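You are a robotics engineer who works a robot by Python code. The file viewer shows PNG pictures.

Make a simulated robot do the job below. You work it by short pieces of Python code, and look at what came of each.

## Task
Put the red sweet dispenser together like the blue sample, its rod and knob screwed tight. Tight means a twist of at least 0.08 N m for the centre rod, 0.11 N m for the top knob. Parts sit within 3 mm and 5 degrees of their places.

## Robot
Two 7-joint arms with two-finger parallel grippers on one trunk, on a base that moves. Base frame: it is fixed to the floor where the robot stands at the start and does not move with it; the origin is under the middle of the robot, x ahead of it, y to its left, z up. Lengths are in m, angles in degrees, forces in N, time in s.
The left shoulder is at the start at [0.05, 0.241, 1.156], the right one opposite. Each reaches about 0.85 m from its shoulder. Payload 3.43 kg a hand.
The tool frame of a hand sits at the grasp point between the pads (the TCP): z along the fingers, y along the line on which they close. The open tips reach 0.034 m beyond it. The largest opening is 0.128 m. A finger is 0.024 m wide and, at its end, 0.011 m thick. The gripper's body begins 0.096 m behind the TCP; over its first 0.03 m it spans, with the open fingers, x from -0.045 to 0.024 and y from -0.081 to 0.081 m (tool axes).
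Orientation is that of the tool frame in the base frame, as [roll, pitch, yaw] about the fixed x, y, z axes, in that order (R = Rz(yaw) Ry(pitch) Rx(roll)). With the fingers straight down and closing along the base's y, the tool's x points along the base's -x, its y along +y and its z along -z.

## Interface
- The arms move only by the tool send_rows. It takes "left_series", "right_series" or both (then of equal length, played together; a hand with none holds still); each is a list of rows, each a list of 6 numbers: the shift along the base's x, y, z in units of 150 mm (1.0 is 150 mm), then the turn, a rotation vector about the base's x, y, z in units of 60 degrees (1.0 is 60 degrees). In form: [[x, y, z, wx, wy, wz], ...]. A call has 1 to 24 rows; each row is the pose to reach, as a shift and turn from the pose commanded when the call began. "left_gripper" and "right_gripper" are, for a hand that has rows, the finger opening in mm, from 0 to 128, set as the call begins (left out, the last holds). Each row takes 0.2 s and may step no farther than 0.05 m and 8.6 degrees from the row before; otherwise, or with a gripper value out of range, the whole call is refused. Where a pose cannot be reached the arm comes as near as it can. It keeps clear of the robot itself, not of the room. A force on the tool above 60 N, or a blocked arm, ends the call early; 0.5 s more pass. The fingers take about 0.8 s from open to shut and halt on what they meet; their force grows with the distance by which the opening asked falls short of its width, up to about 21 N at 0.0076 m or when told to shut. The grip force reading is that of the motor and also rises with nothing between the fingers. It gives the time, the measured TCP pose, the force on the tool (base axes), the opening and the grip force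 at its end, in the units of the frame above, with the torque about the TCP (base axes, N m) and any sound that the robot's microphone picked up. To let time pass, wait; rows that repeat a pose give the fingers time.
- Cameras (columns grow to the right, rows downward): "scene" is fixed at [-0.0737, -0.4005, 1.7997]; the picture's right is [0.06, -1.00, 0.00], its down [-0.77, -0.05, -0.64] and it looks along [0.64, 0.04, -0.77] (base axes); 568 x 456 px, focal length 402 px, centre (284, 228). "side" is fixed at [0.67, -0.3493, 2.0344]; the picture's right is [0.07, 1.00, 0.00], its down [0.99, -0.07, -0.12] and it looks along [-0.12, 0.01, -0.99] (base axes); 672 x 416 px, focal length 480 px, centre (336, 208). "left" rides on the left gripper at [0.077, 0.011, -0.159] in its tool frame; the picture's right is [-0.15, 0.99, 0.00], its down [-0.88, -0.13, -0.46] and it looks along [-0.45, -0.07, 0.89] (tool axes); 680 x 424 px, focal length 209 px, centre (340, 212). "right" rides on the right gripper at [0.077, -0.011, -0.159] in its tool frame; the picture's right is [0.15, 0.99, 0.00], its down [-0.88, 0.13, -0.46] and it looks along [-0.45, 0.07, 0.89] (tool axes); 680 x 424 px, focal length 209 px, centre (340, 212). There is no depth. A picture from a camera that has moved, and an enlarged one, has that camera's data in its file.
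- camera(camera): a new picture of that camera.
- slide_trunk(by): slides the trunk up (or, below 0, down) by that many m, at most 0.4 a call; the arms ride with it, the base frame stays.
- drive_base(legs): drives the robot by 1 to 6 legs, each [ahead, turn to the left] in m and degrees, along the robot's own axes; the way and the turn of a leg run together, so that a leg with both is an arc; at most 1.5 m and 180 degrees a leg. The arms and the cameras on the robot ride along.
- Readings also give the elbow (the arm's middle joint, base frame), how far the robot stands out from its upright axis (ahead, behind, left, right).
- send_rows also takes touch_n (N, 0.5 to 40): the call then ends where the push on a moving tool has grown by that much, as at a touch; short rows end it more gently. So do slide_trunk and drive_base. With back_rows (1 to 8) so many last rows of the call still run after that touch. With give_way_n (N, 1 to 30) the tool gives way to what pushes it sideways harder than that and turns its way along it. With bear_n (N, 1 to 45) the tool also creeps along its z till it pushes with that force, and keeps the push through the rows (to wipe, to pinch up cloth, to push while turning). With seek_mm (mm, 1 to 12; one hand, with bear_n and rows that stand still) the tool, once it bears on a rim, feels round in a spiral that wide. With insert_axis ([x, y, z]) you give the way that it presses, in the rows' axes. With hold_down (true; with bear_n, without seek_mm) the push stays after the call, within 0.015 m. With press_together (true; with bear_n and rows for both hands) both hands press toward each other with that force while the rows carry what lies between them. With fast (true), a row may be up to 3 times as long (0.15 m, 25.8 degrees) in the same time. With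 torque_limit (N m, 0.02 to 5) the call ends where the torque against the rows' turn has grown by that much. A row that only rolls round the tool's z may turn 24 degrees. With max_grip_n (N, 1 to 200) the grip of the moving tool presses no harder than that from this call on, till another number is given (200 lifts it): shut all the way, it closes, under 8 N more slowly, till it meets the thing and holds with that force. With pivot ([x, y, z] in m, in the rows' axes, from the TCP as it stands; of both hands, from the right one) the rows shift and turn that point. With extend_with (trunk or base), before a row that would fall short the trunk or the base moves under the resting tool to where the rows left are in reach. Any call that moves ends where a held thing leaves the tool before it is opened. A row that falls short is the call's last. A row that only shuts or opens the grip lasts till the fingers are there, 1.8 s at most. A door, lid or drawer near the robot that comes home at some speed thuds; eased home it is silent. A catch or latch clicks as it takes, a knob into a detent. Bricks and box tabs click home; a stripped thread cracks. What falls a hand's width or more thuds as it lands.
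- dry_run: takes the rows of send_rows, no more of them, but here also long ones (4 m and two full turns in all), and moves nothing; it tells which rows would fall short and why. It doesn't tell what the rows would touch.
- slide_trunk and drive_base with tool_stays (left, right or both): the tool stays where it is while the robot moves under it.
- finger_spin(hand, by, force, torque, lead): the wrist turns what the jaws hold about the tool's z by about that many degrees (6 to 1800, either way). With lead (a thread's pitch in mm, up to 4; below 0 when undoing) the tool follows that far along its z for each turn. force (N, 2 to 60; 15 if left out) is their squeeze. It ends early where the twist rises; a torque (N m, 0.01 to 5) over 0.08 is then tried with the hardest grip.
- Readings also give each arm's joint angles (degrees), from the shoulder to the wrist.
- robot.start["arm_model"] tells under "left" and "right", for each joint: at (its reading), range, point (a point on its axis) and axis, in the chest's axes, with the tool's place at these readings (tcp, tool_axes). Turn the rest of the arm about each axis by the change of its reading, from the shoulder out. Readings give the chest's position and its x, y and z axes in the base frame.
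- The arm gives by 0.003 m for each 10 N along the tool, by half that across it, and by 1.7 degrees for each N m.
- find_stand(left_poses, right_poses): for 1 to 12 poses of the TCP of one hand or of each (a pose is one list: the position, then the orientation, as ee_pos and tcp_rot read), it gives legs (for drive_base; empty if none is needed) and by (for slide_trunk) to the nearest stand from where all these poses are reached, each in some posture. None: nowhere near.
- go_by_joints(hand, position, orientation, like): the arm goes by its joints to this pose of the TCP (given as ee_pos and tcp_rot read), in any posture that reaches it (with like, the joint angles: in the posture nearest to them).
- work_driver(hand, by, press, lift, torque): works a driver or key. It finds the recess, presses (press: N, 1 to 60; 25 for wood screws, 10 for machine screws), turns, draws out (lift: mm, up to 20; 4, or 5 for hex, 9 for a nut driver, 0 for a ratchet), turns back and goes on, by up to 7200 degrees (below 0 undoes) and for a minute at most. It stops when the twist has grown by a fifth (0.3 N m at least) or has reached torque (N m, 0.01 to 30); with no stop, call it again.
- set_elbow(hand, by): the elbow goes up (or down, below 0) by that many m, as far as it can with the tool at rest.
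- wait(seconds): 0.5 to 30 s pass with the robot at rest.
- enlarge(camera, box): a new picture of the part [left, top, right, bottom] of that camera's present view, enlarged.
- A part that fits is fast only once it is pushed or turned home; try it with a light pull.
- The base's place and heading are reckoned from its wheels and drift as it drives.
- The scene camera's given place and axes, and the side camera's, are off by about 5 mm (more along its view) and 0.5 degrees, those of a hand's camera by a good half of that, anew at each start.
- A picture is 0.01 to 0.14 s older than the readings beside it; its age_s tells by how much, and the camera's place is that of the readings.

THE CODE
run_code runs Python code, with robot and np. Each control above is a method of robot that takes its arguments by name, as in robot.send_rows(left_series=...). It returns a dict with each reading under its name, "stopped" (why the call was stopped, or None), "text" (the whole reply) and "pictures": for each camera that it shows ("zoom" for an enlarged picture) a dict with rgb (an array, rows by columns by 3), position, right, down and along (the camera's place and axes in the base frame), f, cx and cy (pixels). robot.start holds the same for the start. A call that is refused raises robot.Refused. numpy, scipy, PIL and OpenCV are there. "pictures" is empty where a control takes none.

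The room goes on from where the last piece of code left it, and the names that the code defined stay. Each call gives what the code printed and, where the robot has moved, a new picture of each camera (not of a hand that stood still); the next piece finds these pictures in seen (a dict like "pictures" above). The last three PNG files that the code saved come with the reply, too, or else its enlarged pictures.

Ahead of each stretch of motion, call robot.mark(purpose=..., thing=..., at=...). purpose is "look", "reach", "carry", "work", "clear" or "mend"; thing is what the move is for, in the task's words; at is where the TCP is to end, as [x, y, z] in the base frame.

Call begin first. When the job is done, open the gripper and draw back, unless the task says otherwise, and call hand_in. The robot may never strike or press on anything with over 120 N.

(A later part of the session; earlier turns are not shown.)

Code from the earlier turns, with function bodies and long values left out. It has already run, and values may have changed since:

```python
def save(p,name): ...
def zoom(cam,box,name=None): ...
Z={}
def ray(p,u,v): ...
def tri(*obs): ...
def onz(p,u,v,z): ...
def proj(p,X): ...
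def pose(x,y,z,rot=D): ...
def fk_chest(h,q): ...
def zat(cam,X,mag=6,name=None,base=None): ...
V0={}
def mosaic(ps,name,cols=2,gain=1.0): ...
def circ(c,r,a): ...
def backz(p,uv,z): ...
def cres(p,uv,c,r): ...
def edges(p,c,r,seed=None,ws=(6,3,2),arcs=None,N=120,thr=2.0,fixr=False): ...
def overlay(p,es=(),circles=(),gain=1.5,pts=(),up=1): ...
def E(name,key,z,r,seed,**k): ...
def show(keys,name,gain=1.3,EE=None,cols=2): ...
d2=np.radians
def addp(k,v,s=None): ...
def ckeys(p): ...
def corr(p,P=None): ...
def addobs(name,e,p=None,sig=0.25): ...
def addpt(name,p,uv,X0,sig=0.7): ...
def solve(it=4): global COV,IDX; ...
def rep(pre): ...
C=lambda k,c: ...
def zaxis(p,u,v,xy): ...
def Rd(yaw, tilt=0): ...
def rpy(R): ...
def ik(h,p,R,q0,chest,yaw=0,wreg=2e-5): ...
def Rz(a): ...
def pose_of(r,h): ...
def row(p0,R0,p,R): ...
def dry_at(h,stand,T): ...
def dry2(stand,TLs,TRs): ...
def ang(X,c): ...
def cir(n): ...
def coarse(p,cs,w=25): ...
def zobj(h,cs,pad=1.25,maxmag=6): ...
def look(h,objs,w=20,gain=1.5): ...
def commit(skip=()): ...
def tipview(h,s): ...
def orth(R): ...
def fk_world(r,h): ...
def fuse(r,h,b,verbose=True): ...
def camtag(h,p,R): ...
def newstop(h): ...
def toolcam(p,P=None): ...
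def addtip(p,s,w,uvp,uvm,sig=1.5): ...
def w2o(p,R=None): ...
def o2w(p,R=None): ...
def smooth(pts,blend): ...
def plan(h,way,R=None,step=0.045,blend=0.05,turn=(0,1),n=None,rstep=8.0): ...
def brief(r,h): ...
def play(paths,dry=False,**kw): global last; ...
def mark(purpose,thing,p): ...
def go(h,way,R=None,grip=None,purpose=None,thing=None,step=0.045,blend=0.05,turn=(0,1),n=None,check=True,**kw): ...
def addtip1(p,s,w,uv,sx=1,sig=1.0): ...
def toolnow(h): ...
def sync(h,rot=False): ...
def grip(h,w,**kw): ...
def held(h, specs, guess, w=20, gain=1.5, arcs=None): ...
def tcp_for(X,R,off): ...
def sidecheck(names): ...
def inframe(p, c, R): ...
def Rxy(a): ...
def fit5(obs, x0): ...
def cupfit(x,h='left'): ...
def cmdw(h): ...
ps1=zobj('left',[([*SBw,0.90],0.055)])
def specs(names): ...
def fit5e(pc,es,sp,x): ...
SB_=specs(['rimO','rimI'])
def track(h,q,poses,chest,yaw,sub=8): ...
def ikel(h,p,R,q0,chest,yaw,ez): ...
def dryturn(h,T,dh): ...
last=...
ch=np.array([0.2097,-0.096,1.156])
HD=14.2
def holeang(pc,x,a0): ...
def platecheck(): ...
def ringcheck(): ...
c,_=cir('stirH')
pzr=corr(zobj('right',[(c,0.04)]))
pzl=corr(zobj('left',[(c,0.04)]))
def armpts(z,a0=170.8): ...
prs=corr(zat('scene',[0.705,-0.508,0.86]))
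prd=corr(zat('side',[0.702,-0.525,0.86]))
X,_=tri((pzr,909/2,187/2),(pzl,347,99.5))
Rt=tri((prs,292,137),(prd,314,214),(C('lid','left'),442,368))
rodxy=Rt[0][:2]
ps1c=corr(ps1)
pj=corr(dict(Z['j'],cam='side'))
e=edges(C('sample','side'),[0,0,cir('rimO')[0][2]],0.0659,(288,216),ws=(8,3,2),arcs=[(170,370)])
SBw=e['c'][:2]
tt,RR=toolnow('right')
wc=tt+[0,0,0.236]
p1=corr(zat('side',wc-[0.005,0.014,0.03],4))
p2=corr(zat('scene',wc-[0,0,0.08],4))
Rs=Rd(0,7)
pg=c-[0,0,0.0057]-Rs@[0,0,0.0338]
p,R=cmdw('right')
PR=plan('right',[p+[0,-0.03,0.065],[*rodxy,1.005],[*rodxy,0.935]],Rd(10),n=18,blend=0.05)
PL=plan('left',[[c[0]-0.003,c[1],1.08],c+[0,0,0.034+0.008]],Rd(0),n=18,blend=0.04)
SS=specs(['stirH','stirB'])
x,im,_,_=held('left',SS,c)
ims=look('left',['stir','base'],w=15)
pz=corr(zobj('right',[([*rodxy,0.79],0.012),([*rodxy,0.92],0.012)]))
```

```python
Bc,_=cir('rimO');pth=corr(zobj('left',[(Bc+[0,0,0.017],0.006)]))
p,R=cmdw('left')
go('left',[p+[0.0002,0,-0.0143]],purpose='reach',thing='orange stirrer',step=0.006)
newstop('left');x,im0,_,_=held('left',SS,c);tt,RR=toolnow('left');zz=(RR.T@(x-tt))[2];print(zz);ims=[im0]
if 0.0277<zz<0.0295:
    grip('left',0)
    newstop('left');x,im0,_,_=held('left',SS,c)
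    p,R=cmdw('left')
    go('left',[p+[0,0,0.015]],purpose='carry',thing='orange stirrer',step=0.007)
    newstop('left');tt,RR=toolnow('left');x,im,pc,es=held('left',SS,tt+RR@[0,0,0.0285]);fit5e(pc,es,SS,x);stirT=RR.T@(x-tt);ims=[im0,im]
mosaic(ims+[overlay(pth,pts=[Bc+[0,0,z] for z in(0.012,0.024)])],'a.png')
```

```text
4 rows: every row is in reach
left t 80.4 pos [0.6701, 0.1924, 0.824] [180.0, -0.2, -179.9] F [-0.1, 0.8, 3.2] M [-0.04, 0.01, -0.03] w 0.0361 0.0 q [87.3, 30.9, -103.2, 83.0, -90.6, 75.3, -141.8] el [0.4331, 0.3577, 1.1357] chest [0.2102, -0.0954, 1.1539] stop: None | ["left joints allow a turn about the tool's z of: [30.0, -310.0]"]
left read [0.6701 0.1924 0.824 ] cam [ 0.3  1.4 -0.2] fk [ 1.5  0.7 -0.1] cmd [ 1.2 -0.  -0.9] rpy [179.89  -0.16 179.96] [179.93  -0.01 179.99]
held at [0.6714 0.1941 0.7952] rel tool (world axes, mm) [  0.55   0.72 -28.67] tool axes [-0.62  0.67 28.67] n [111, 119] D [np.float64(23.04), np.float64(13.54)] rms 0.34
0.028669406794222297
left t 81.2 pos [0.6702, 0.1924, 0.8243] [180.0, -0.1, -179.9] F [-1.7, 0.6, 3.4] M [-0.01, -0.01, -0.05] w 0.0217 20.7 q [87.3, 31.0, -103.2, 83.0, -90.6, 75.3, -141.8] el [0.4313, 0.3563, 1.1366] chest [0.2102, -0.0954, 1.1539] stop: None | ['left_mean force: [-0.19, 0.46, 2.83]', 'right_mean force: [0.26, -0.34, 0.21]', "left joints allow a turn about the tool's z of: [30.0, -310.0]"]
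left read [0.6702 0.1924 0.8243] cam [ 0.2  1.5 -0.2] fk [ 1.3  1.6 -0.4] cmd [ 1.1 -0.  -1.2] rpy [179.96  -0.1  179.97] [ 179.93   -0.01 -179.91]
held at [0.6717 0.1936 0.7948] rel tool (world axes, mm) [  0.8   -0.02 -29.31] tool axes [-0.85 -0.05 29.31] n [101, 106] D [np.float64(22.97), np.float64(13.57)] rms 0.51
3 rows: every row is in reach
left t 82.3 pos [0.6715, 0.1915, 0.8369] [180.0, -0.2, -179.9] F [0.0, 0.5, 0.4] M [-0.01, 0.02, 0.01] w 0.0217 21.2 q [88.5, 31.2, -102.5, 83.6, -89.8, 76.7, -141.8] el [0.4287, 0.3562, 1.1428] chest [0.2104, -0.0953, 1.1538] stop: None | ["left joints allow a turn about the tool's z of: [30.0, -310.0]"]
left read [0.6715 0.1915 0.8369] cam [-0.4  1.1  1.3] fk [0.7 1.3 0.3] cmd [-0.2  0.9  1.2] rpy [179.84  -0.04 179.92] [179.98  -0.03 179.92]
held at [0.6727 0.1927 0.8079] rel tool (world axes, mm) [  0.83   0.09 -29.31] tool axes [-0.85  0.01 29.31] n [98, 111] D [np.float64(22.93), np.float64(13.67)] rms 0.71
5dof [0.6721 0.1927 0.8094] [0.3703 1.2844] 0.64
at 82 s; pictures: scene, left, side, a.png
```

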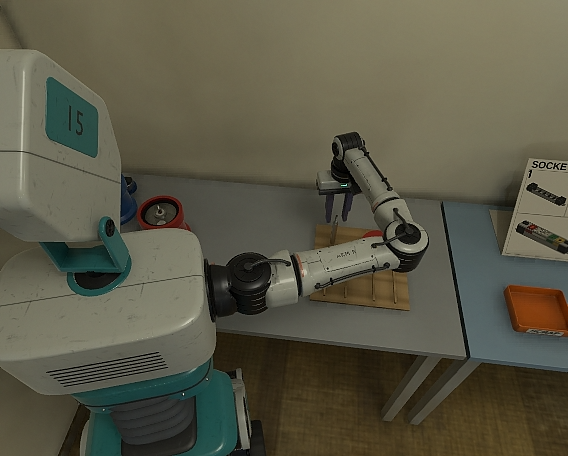

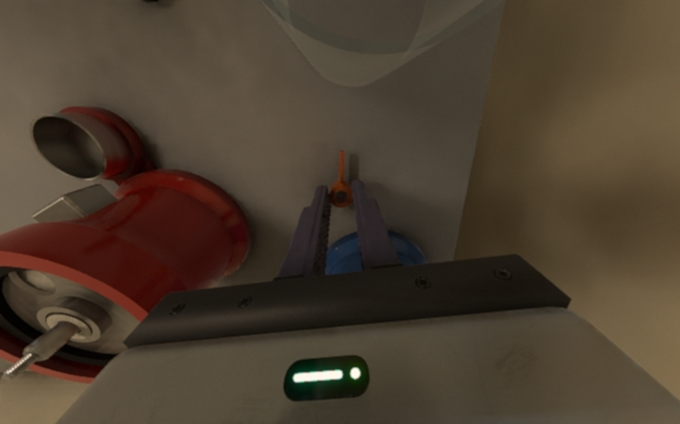

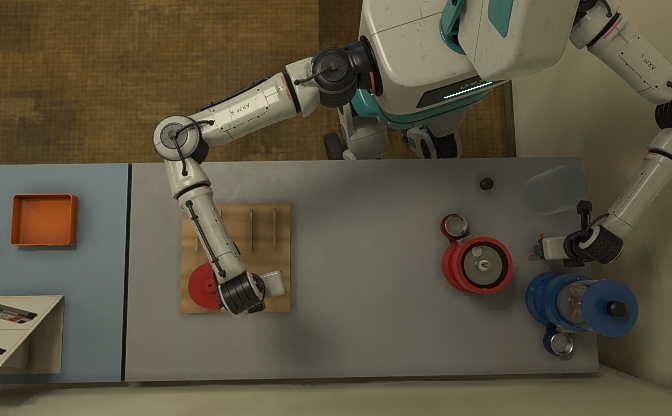

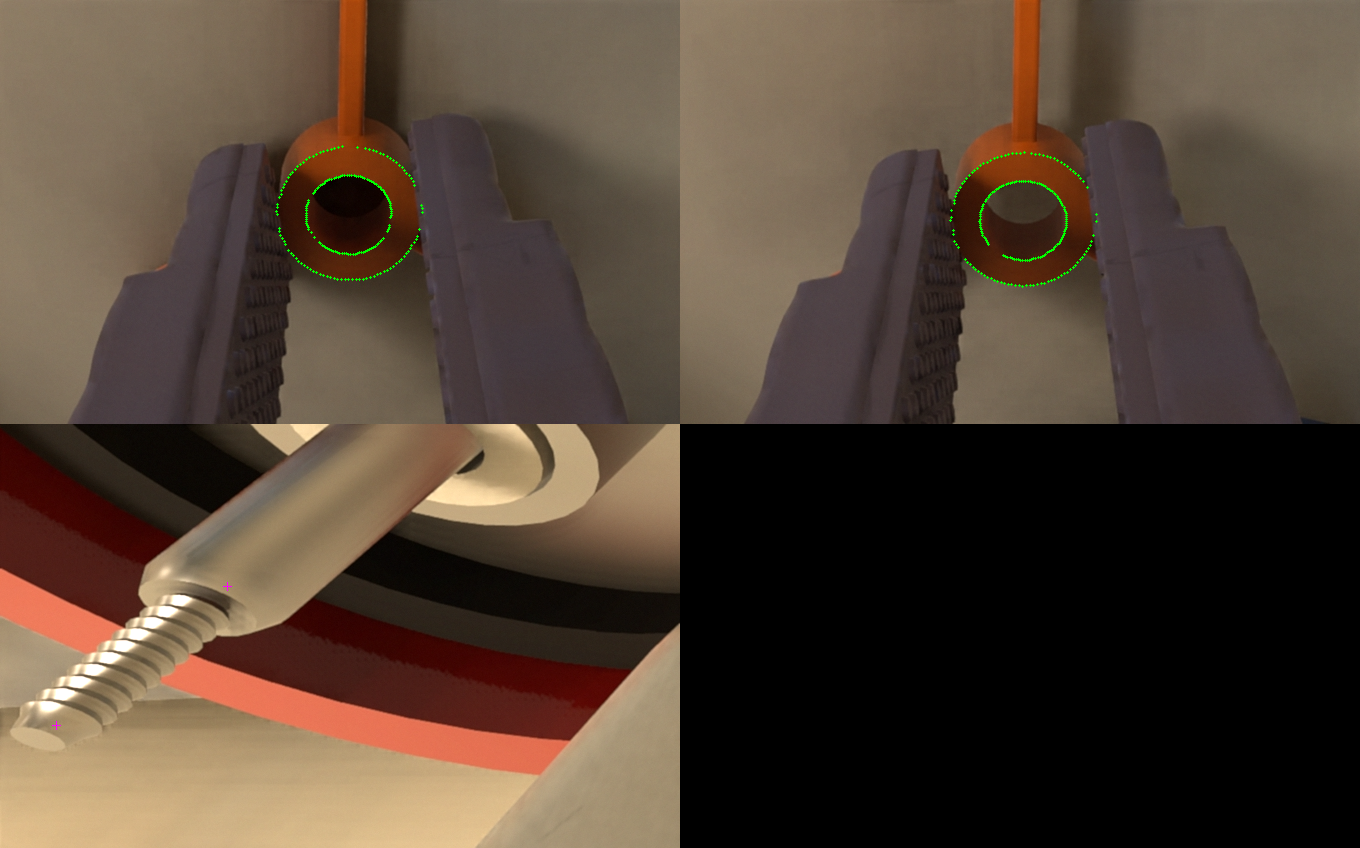

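```python
def stirfit(h='left',y0=None):
    tt,RR=toolnow(h);x=tt+RR@stirT
    pc=corr(zobj(h,[(x+RR@[0.012,0,0],0.026)]));y=np.r_[x,0,0] if y0 is None else np.r_[x,y0]
    for ws in[(9,3,2),(3,2,1.5)]:
        pf=inframe(pc,y[:3],Rxy(y[3:]));yaw=rpy(RR)[2]-180
        sp=[(0,SS[0][1],None),(0,SS[1][1],None),(-0.016,SS[0][1],[(yaw+125,yaw+220)]),(-0.016,SS[1][1],[(yaw-55,yaw+40)])]
        es=[edges(pf,[0,0,dz],r,ws=ws if dz else(3,2,1.5),arcs=a,fixr=True) for dz,r,a in sp]
        y,rms=fit5([(pc,e['uv'],dz,r) for e,(dz,r,a) in zip(es,sp) if e],y)
    print('stir',y[:3],'tilt',np.degrees(y[3:]),rms,'in tool',RR.T@(y[:3]-tt)*1e3,[e and e['n'] for e in es])
    return y,pc,es
y,pc,es=stirfit()
pf=inframe(pc,y[:3],Rxy(y[3:]));A_=lambda a:[0.0407*np.cos(d2(a)),0.0407*np.sin(d2(a)),-0.006]
ps=corr(zat('side',y[:3]-[0.005,0.018,0]))
mosaic([overlay(pf,es,pts=[A_(170.6)],gain=2,up=2),overlay(inframe(ps,y[:3],Rxy(y[3:])),pts=[A_(170.6),A_(50.6),A_(-69.4)],up=2)],'a.png',cols=1)
```

```text
stir [0.673  0.1927 0.8074] tilt [-0.2259 -1.5365] 0.5232105795982614 in tool [-1.0989 -0.0176 29.8753] [100, 85, 26, 32]
at 82 s; pictures: a.png
```

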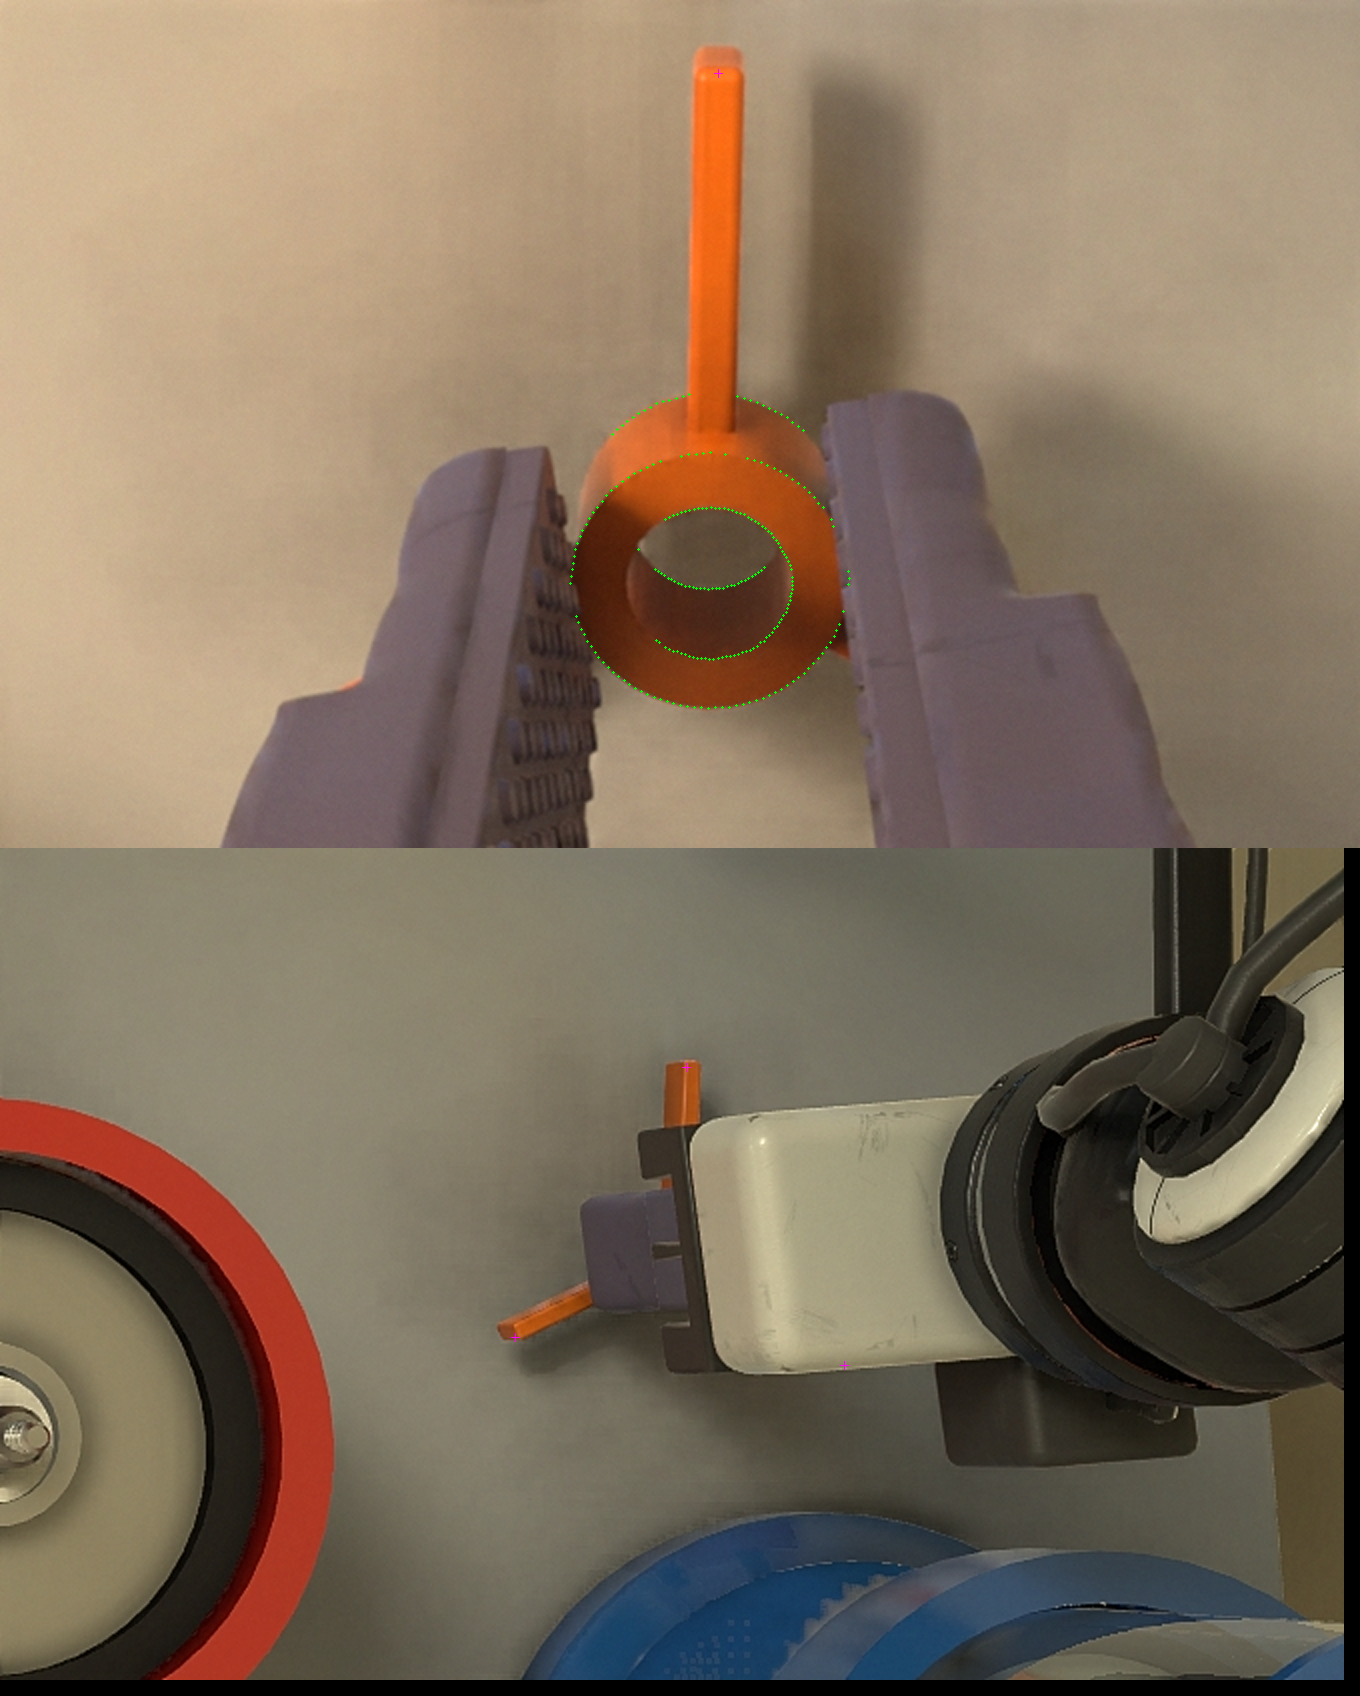

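```python
stirT=np.array([-0.0009,0,0.0293]);Bc,_=cir('rimO');Rs=Rd(-3.4)
pT=tcp_for(Bc+[0,0,0.029+0.016],Rs,stirT);p,R=cmdw('left')
go('left',[[p[0]-0.004,p[1]-0.01,0.92],[0.678,0.12,1.005],[pT[0],pT[1],1.005],pT],Rs,purpose='carry',thing='orange stirrer',step=0.032,blend=0.05)
def stircheck():
    newstop('left');tt,RR=toolnow('left');x,im,pc,es=held('left',SS,tt+RR@stirT,w=6)
    print('fixed-depth',RR.T@(es[0]['c']-tt)*1e3);x=es[0]['c']
    xb,im2,pc2,es2=held('left',SB_,Bc,w=10);print('>>> stir-base',(x-xb)*1e3)
    mosaic([im,im2],'a.png');return x-xb
d=stircheck()
```

```text
13 rows: every row is in reach
left t 85.3 pos [0.696, 0.0066, 0.9822] [180.0, 0.0, 176.9] F [-0.1, 0.2, 0.7] M [-0.03, 0.06, 0.0] w 0.0217 21.4 q [100.8, 4.5, -94.1, 70.5, -78.8, 90.6, -131.7] el [0.4919, 0.2269, 1.2126] chest [0.2098, -0.0946, 1.1549] stop: None | ["left joints allow a turn about the tool's z of: [40.0, -320.0]"]
left read [0.696  0.0066 0.9822] cam [ 0.1 -0.4  1.9] fk [0.2 2.1 0.4] cmd [-0.2  0.4  0.4] rpy [179.9    0.01 176.78] [179.96  -0.   176.87]
held at [0.6973 0.0076 0.9535] rel tool (world axes, mm) [  0.8   -0.03 -29.21] tool axes [-0.79 -0.04 29.21] n [99, 120] D [np.float64(23.02), np.float64(13.71)] rms 0.66
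fixed-depth [-0.8226 -0.031  29.2999]
held at [0.6971 0.008  0.9079] rel tool (world axes, mm) [  0.66   0.38 -74.83] tool axes [-0.62  0.28 74.84] n [91, 94] D [np.float64(131.59), np.float64(111.3)] rms 0.26
>>> stir-base [ 0.1672 -0.4075 45.5345]
at 85 s; pictures: scene, left, side, a.png
```

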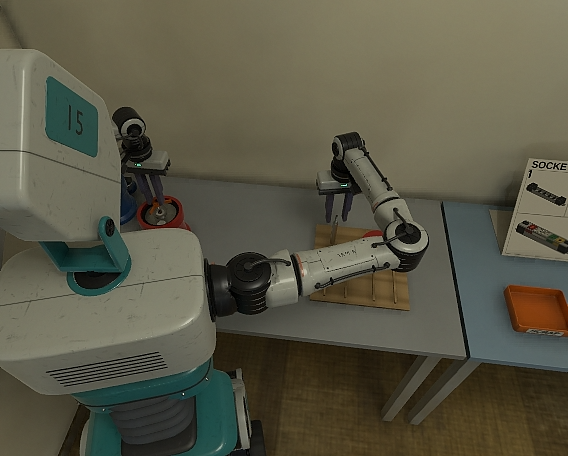

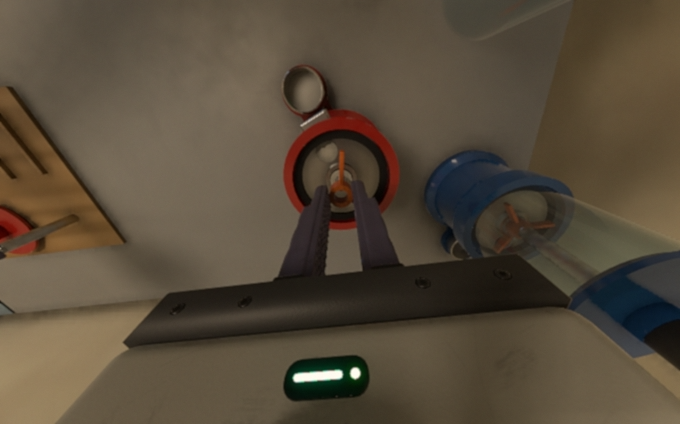

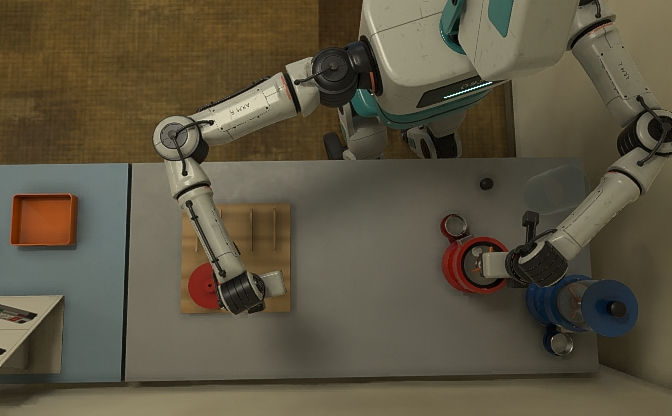

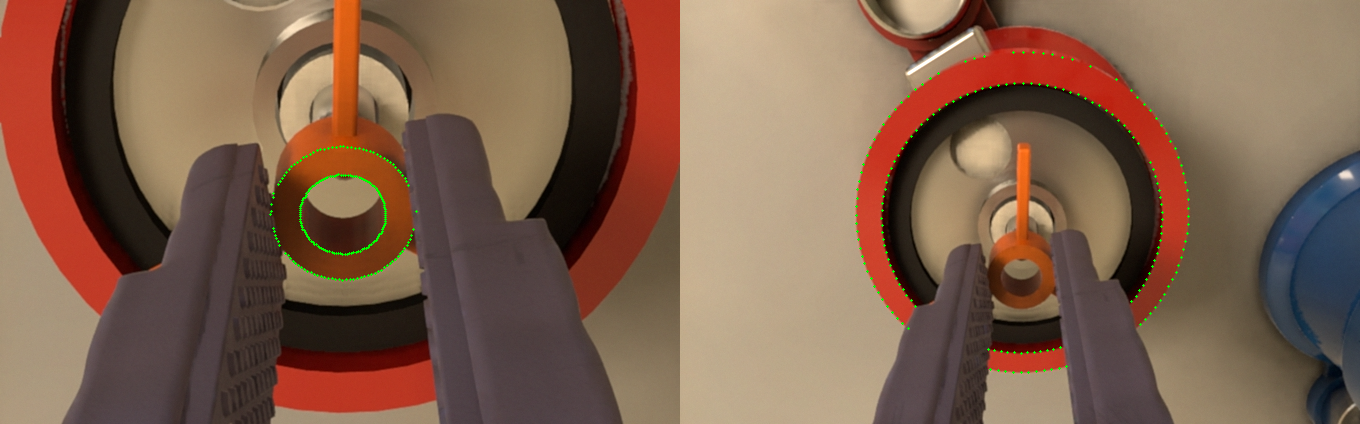

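```python
look('left',['base'],w=8);commit()
p,R=cmdw('left')
go('left',[p+[-0.0002,0.0004,-0.008],p+[-0.0002,0.0004,-0.036]],purpose='carry',thing='orange stirrer',step=0.005,touch_n=2.5,blend=0.002)
d=stircheck()
```

```text
left rimO d [-0.1  0.7] D 131.6/131.8 91 0.24 
left rimI d [-0.1  0.6] D 111.3/111.6 97 0.26 
high [('globeT', 'l0', 3.13), ('globeB', 'l0', 3.33), ('knobT', 'l18', 0.53)]
10 rows: every row is in reach
left t 87.5 pos [0.697, 0.0066, 0.948] [180.0, -0.1, 176.9] F [0.8, -0.3, 2.1] M [-0.04, 0.02, 0.0] w 0.0217 20.8 q [98.4, 4.7, -97.2, 71.6, -80.0, 86.5, -131.4] el [0.496, 0.2304, 1.1991] chest [0.2097, -0.0958, 1.1565] stop: None | ["left joints allow a turn about the tool's z of: [40.0, -310.0]"]
left read [0.697  0.0066 0.948 ] cam [0.1 1.8 0.8] fk [-0.5  1.3  0.9] cmd [-1.4  0.8 -1.4] rpy [-179.99   -0.06  176.65] [-179.98    0.04  176.77]
held at [0.6985 0.0076 0.9182] rel tool (world axes, mm) [  1.2   -0.14 -30.21] tool axes [-1.23 -0.06 30.21] n [99, 70] D [np.float64(23.01), np.float64(12.69)] rms 1.7
fixed-depth [-0.8421 -0.0192 29.3001]
held at [0.6979 0.0075 0.9084] rel tool (world axes, mm) [  0.69  -0.21 -40.04] tool axes [-0.74 -0.16 40.04] n [93, 98] D [np.float64(131.87), np.float64(111.57)] rms 0.28
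>>> stir-base [ 0.1235  0.1375 10.7438]
at 88 s; pictures: scene, left, side, a.png
```

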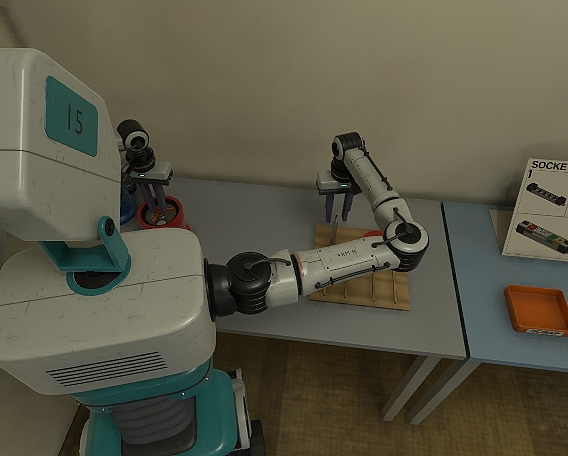

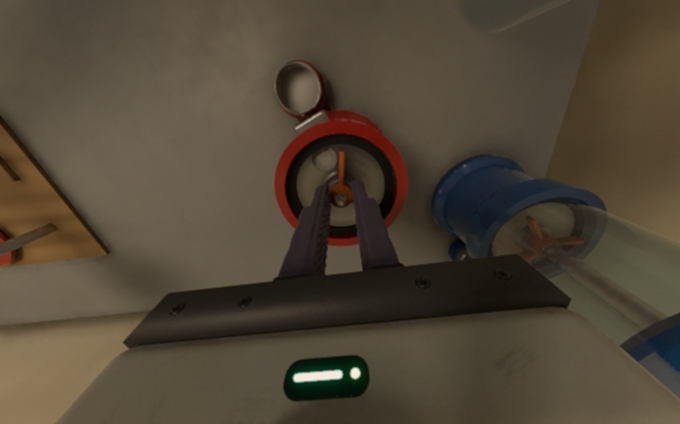

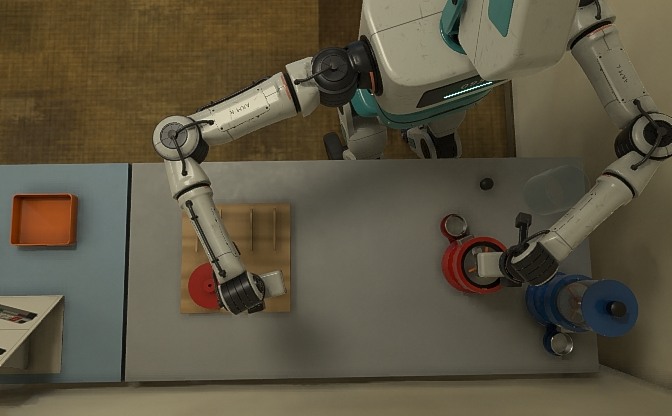

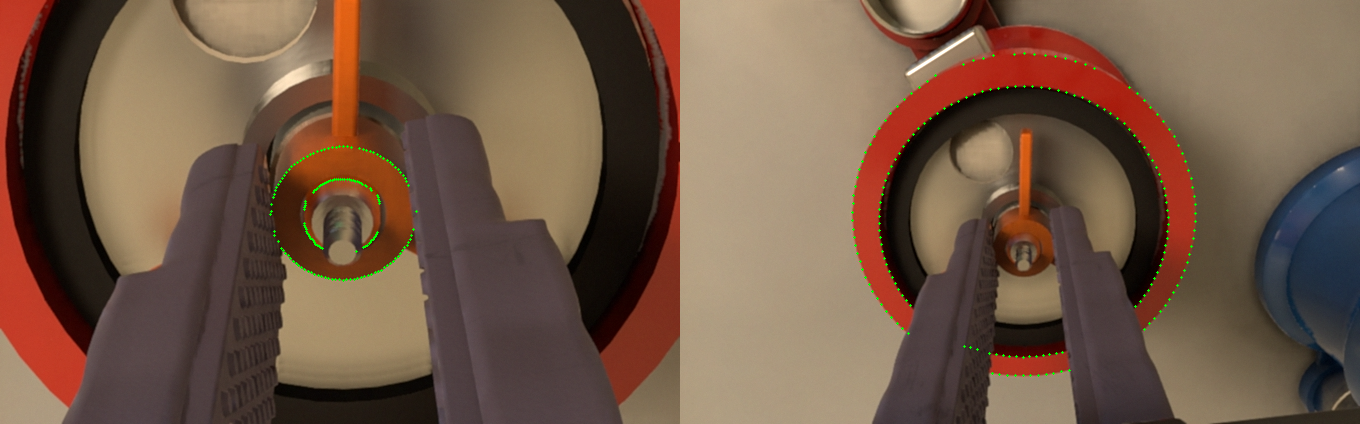

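```python
p,R=cmdw('left');mark('clear','orange stirrer',p);grip('left',36)
go('left',[p+[0,0,0.075],[0.675,0.24,1.125]],Rd(2),purpose='clear',thing='orange stirrer',blend=0.04)
newstop('left');ims=look('left',['base'],w=10)
newstop('right');look('right',['lid'],w=10);commit()
pz=corr(zobj('right',[([*rodxy,0.79],0.012),([*rodxy,0.92],0.012)]))
prs=corr(zat('scene',[0.705,-0.508,0.86]))
mosaic([overlay(pz,up=3,gain=1.7)[150:1050,800:1280],overlay(pz,up=3,gain=1.7,circles=[([*rodxy,0.7885],0.008),([*rodxy,0.8857],0.008),([*rodxy,0.9215],0.003)])[150:1050,800:1280]],'a.png');mosaic(ims+[overlay(prs)],'b.png')
tt,RR=toolnow('right');print(tt,rodxy)
```

```text
left t 88.5 pos [0.6968, 0.008, 0.9477] [-179.9, -0.1, 176.9] F [0.0, -1.3, 0.6] M [-0.02, -0.01, 0.01] w 0.0358 0.2 q [98.3, 4.8, -97.2, 71.8, -80.0, 86.4, -131.3] el [0.4953, 0.2307, 1.1968] chest [0.2098, -0.0958, 1.1565] stop: None | ['left_mean force: [0.01, -0.21, 1.51]', 'right_mean force: [-0.08, 0.03, -0.25]', "left joints allow a turn about the tool's z of: [40.0, -310.0]"]
10 rows: every row is in reach
left t 90.9 pos [0.674, 0.2383, 1.1243] [179.9, -0.2, -178.1] F [0.7, -0.7, -0.3] M [-0.01, -0.04, 0.01] w 0.0358 0.2 q [113.7, 30.3, -91.2, 68.7, -74.4, 107.4, -151.8] el [0.4108, 0.3466, 1.2621] chest [0.209, -0.0949, 1.1543] stop: None | ["left joints allow a turn about the tool's z of: [20.0, -340.0]"]
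left read [0.674  0.2383 1.1243] cam [0.9 0.9 0.2] fk [-0.   1.3 -0.5] cmd [0.8 1.3 0.7] rpy [ 179.81   -0.13 -178.08] [ 179.95   -0.11 -178.13]
left rimO d [-0.3  1. ] D 131.5/131.8 119 0.18 
left rimI d [-0.2  0.9] D 111.2/111.6 120 0.18 
right read [ 0.7041 -0.511   0.9348] cam [-0.4 -2.  -0.2] fk [ 0.1  0.3 -0.7] cmd [-0.1 -1.9  0.2] rpy [ 179.93   -0.06 -170.02] [ 179.85   -0.06 -170.15]
right lidD d [-0.2  0.9] D 115.9/115.9 113 0.24 
right lidH d [-0.2  0.8] D 32.0/32.0 120 0.16 
right lidB d [-0.2  0.8] D 8.6/8.6 120 0.12 
high [('globeT', 'l0', 3.13), ('globeB', 'l0', 3.32), ('knobT', 'l18', 0.53)]
[ 0.7049 -0.5116  0.9345] [ 0.7047 -0.5123]
at 91 s; pictures: scene, left, side, a.png, b.png
```

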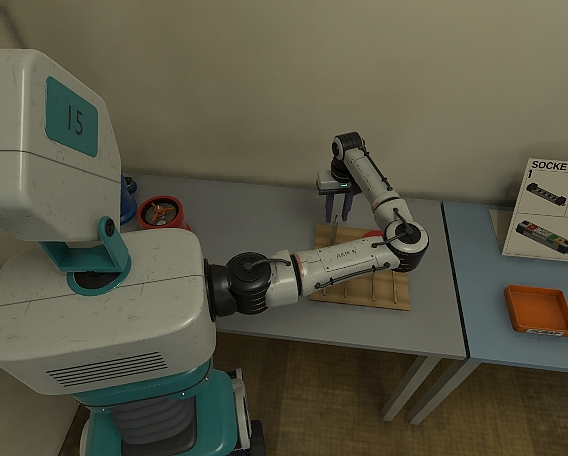

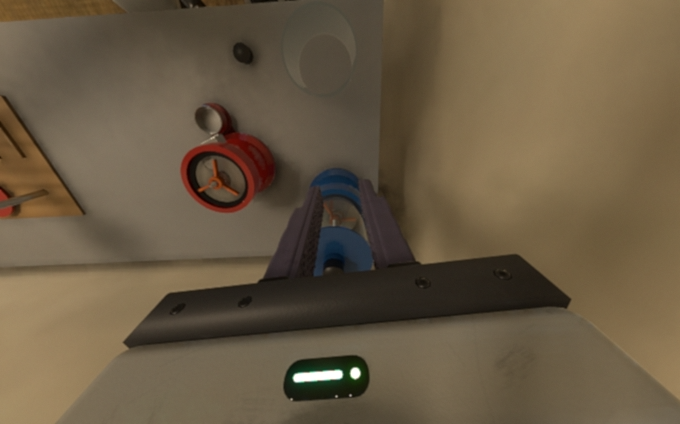

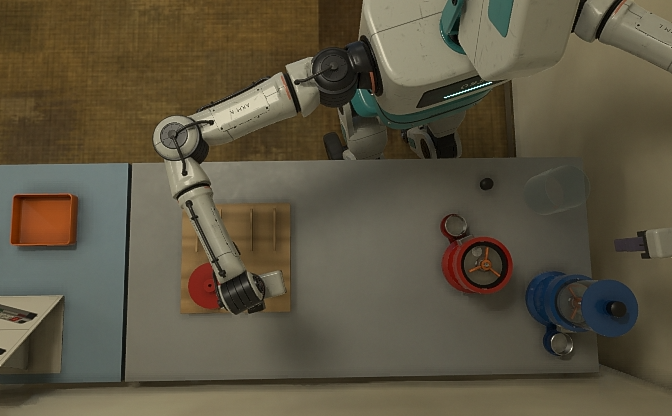

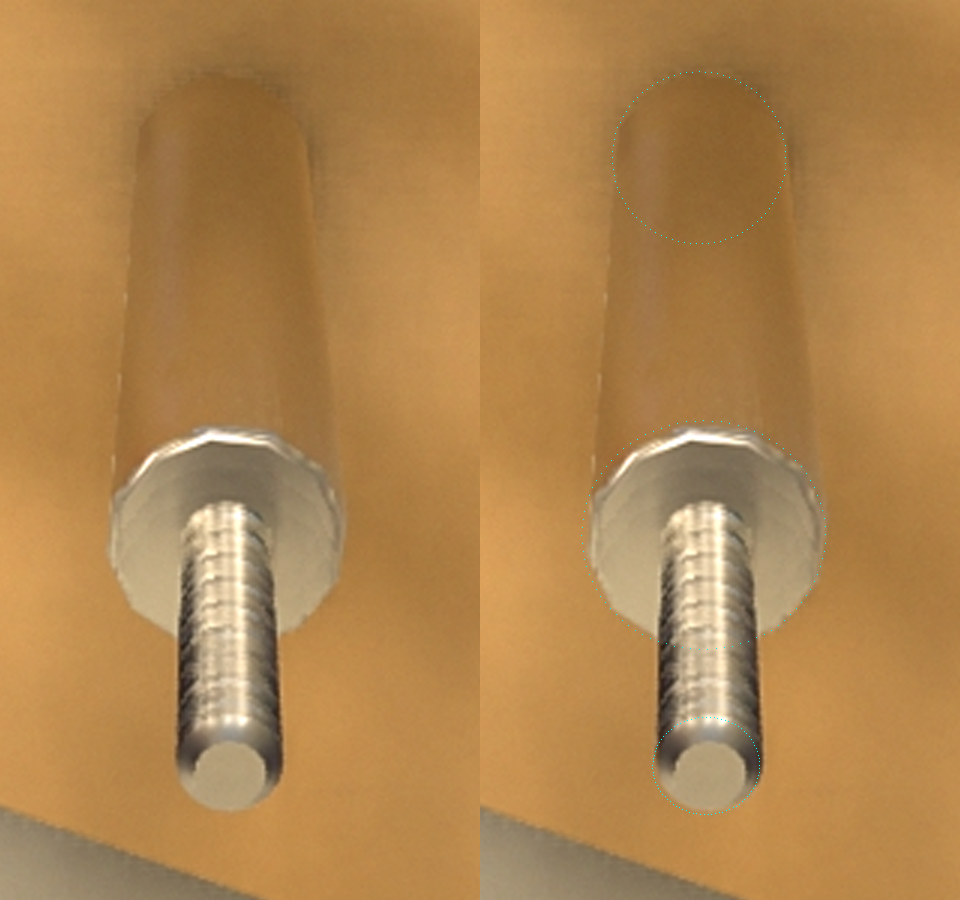

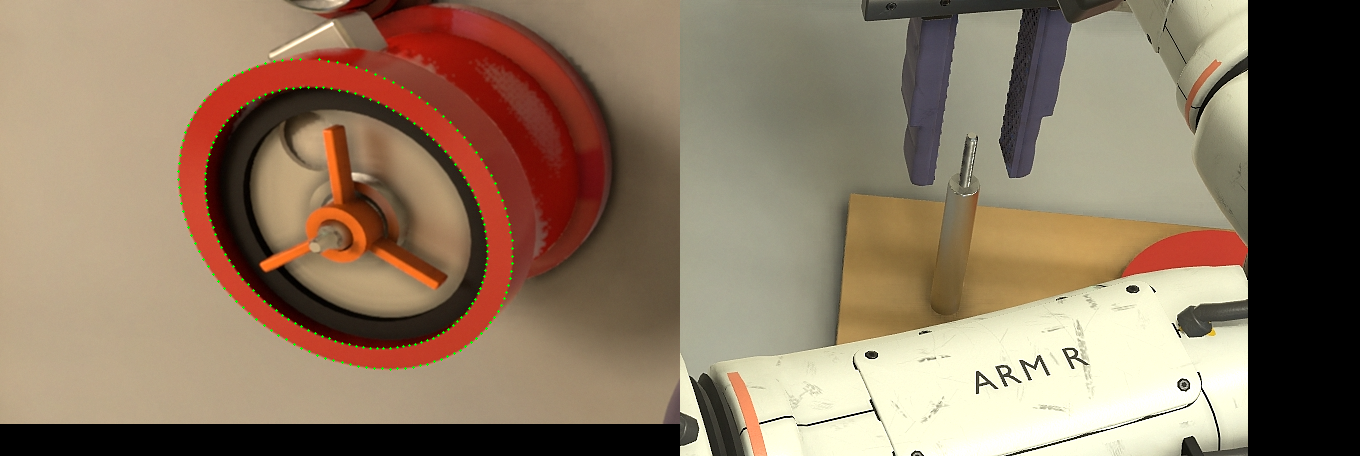

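```python
Xt,e=tri((pz,(800+230)/3,(150+776)/3),(prs,292,137),(corr(V0['rod','side']),284,214));print(Xt,e,zaxis(pz,(800+230)/3,(150+776)/3,rodxy))
e=edges(pz,[*rodxy,0.9222],0.00205,((800+230)/3,(150+776)/3),ws=(2,1.5));print(e['c'],e['r']*2000,e['n']);rtop=e['r'];u1=proj(pz,e['c'])[0];pz1=pz
rodxy=np.array([0.7048,-0.5121]);sync('right')
go('right',[[*rodxy,0.877]],purpose='reach',thing='centre rod',step=0.02)
newstop('right');look('right',['lid'],w=10);commit()
def rodview(X):
    pz=corr(zobj('right',[(X-[0,0,0.133],0.010),(X,0.010)]));sh=coarse(pz,[(X,rtop),(X-[0,0,0.036],0.0078)],14)
    e=edges(pz,X,rtop,proj(pz,X)[0]+sh,ws=(3,1.5));return pz,e
pz,e=rodview(np.r_[rodxy,0.9222]);tt,RR=toolnow('right');print('top in tool',RR.T@(e['c']-tt)*1e3,e['r']*2000,e['n'],'map',RR.T@(np.r_[rodxy,0.9222]-tt)*1e3)
xy=e['c'][:2]
mosaic([overlay(pz,[e],up=2,gain=1.7,circles=[([*xy,0.7885],0.008),([*xy,0.8862],0.008)])],'a.png',cols=1)
```

```text
[ 0.7049 -0.5121  0.9217] [0.0002 0.0002 0.0003] (np.float64(0.9228), array([-0.1,  0.2]))
[ 0.705  -0.512   0.9222] 4.263868853323958 96
4 rows: every row is in reach
right t 92.2 pos [0.7035, -0.5126, 0.8777] [179.9, -0.2, -170.1] F [-0.8, -0.2, 0.2] M [0.02, 0.0, 0.0] w 0.0364 0.0 q [83.9, 88.1, -91.2, 96.7, 89.1, -82.9, 13.0] el [0.4218, -0.6091, 1.1513] chest [0.209, -0.0948, 1.1543] stop: None | ["right joints allow a turn about the tool's z of: [160.0, -180.0]"]
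right read [ 0.7035 -0.5126  0.8777] cam [-0.4 -1.1  0.2] fk [-0.4  1.8 -1. ] cmd [ 0.6  0.2 -0.7] rpy [ 179.86   -0.17 -170.15] [ 179.87   -0.16 -170.12]
right lidD d [-0.2 -0. ] D 115.7/115.9 119 0.23 
right lidH d [-0.2 -0. ] D 32.0/32.0 118 0.16 
right lidB d [-0.2 -0.1] D 8.6/8.6 120 0.13 
high [('globeT', 'l0', 3.13), ('globeB', 'l0', 3.32), ('knobT', 'l18', 0.53)]
top in tool [ -0.9518  -0.5226 -44.6016] 3.9178394175483504 96 map [ -0.4132  -0.3755 -44.5995]
at 92 s; pictures: scene, right, side, a.png
```

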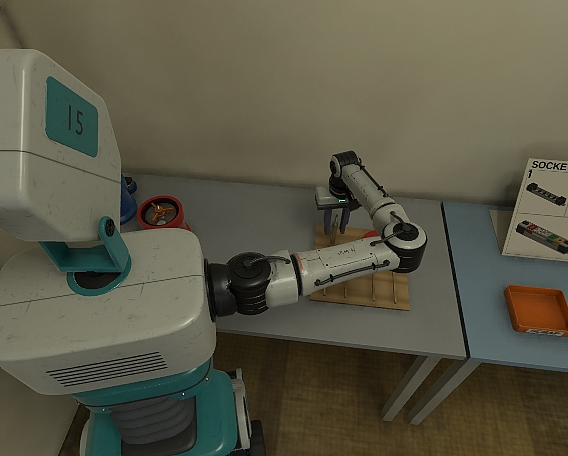

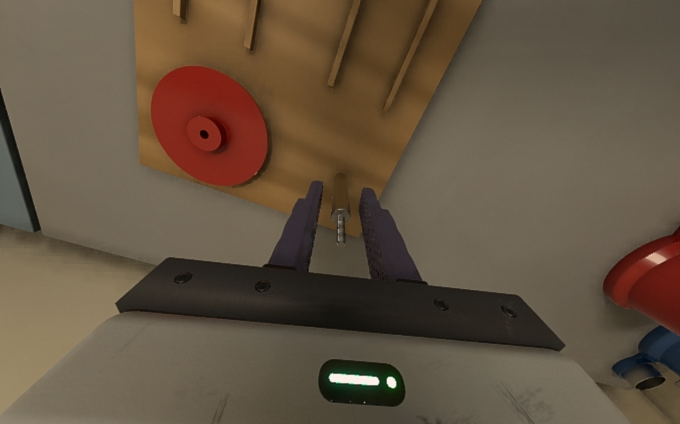

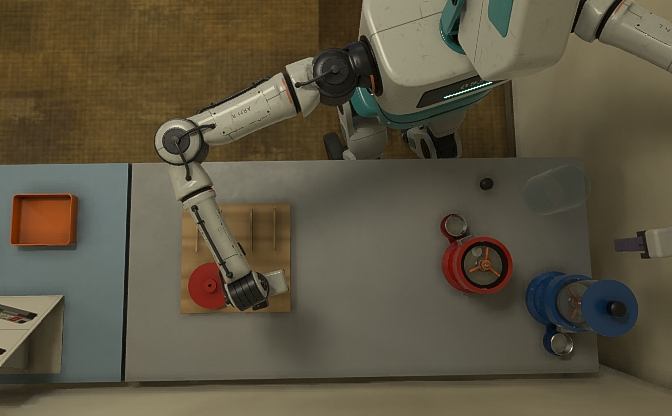

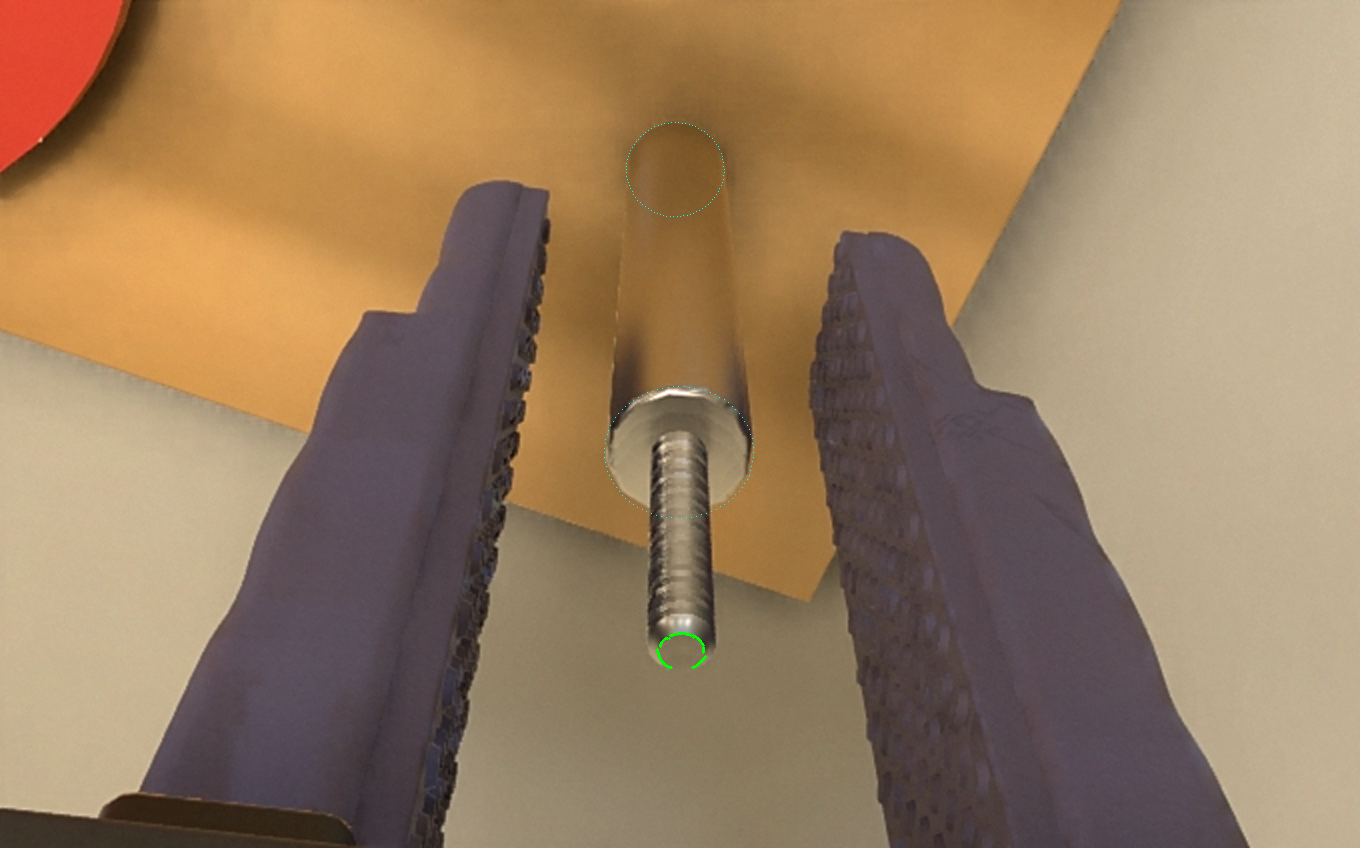

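```python
p,R=cmdw('right')
go('right',[p+R@[-0.0006,-0.0003,0]],grip=0,n=1,check=False)
newstop('right');pz,e=rodview(np.r_[rodxy,0.9222]);tt,RR=toolnow('right');print('top in tool',RR.T@(e['c']-tt)*1e3,e['r']*2000,e['n'])
p,R=cmdw('right')
go('right',[p+[0,0,0.025]],purpose='carry',thing='centre rod',step=0.01)
newstop('right');tt,RR=toolnow('right');pz,e=rodview(tt+RR@[0,0,-0.0446]);print('top in tool',RR.T@(e['c']-tt)*1e3,e['r']*2000,e['n'])
prs=corr(zat('scene',[0.705,-0.508,0.88]))
cs=[(tt+RR@[0,0,0.0891],0.008),(tt+RR@[0,0,-0.0086],0.008)]
mosaic([overlay(pz,[e],up=2,gain=1.7,circles=cs)[:,300:1060],overlay(prs,up=2)[:,200:900]],'a.png')
```

```text
right t 92.9 pos [0.7042, -0.5119, 0.8783] [179.9, -0.2, -170.2] F [0.0, 0.3, -0.1] M [-0.03, -0.06, 0.0] w 0.0154 21.0 q [83.9, 88.0, -91.2, 96.5, 89.0, -82.8, 13.0] el [0.423, -0.612, 1.1516] chest [0.209, -0.0949, 1.1543] stop: None | ["right joints allow a turn about the tool's z of: [160.0, -180.0]"]
right read [ 0.7042 -0.5119  0.8783] cam [-1.4 -1.4 -0.5] fk [ 0.1  0.5 -1.7] cmd [ 0.5 -0.7 -1.3] rpy [ 179.92   -0.13 -170.03] [ 179.96   -0.04 -170.21]
top in tool [ -0.4144   0.1699 -44.5   ] 4.018095844082322 108
4 rows: every row is in reach
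right t 94.1 pos [0.705, -0.5135, 0.9037] [179.9, -0.2, -170.1] F [0.0, 0.5, -0.4] M [0.01, 0.01, 0.05] w 0.0154 21.6 q [85.8, 88.5, -88.4, 96.9, 89.7, -87.5, 12.8] el [0.4196, -0.6128, 1.155] chest [0.2091, -0.0949, 1.1543] stop: None | ["right joints allow a turn about the tool's z of: [160.0, -180.0]"]
right read [ 0.705  -0.5135  0.9037] cam [-1.2 -1.8  1.1] fk [-1.   1.5 -0.4] cmd [-0.3  0.9 -1.7] rpy [ 179.94   -0.11 -170.03] [ 179.89   -0.1  -170.16]
top in tool [ -0.3396   0.1044 -44.6006] 4.020647714729892 114
at 94 s; pictures: scene, right, side, a.png
```

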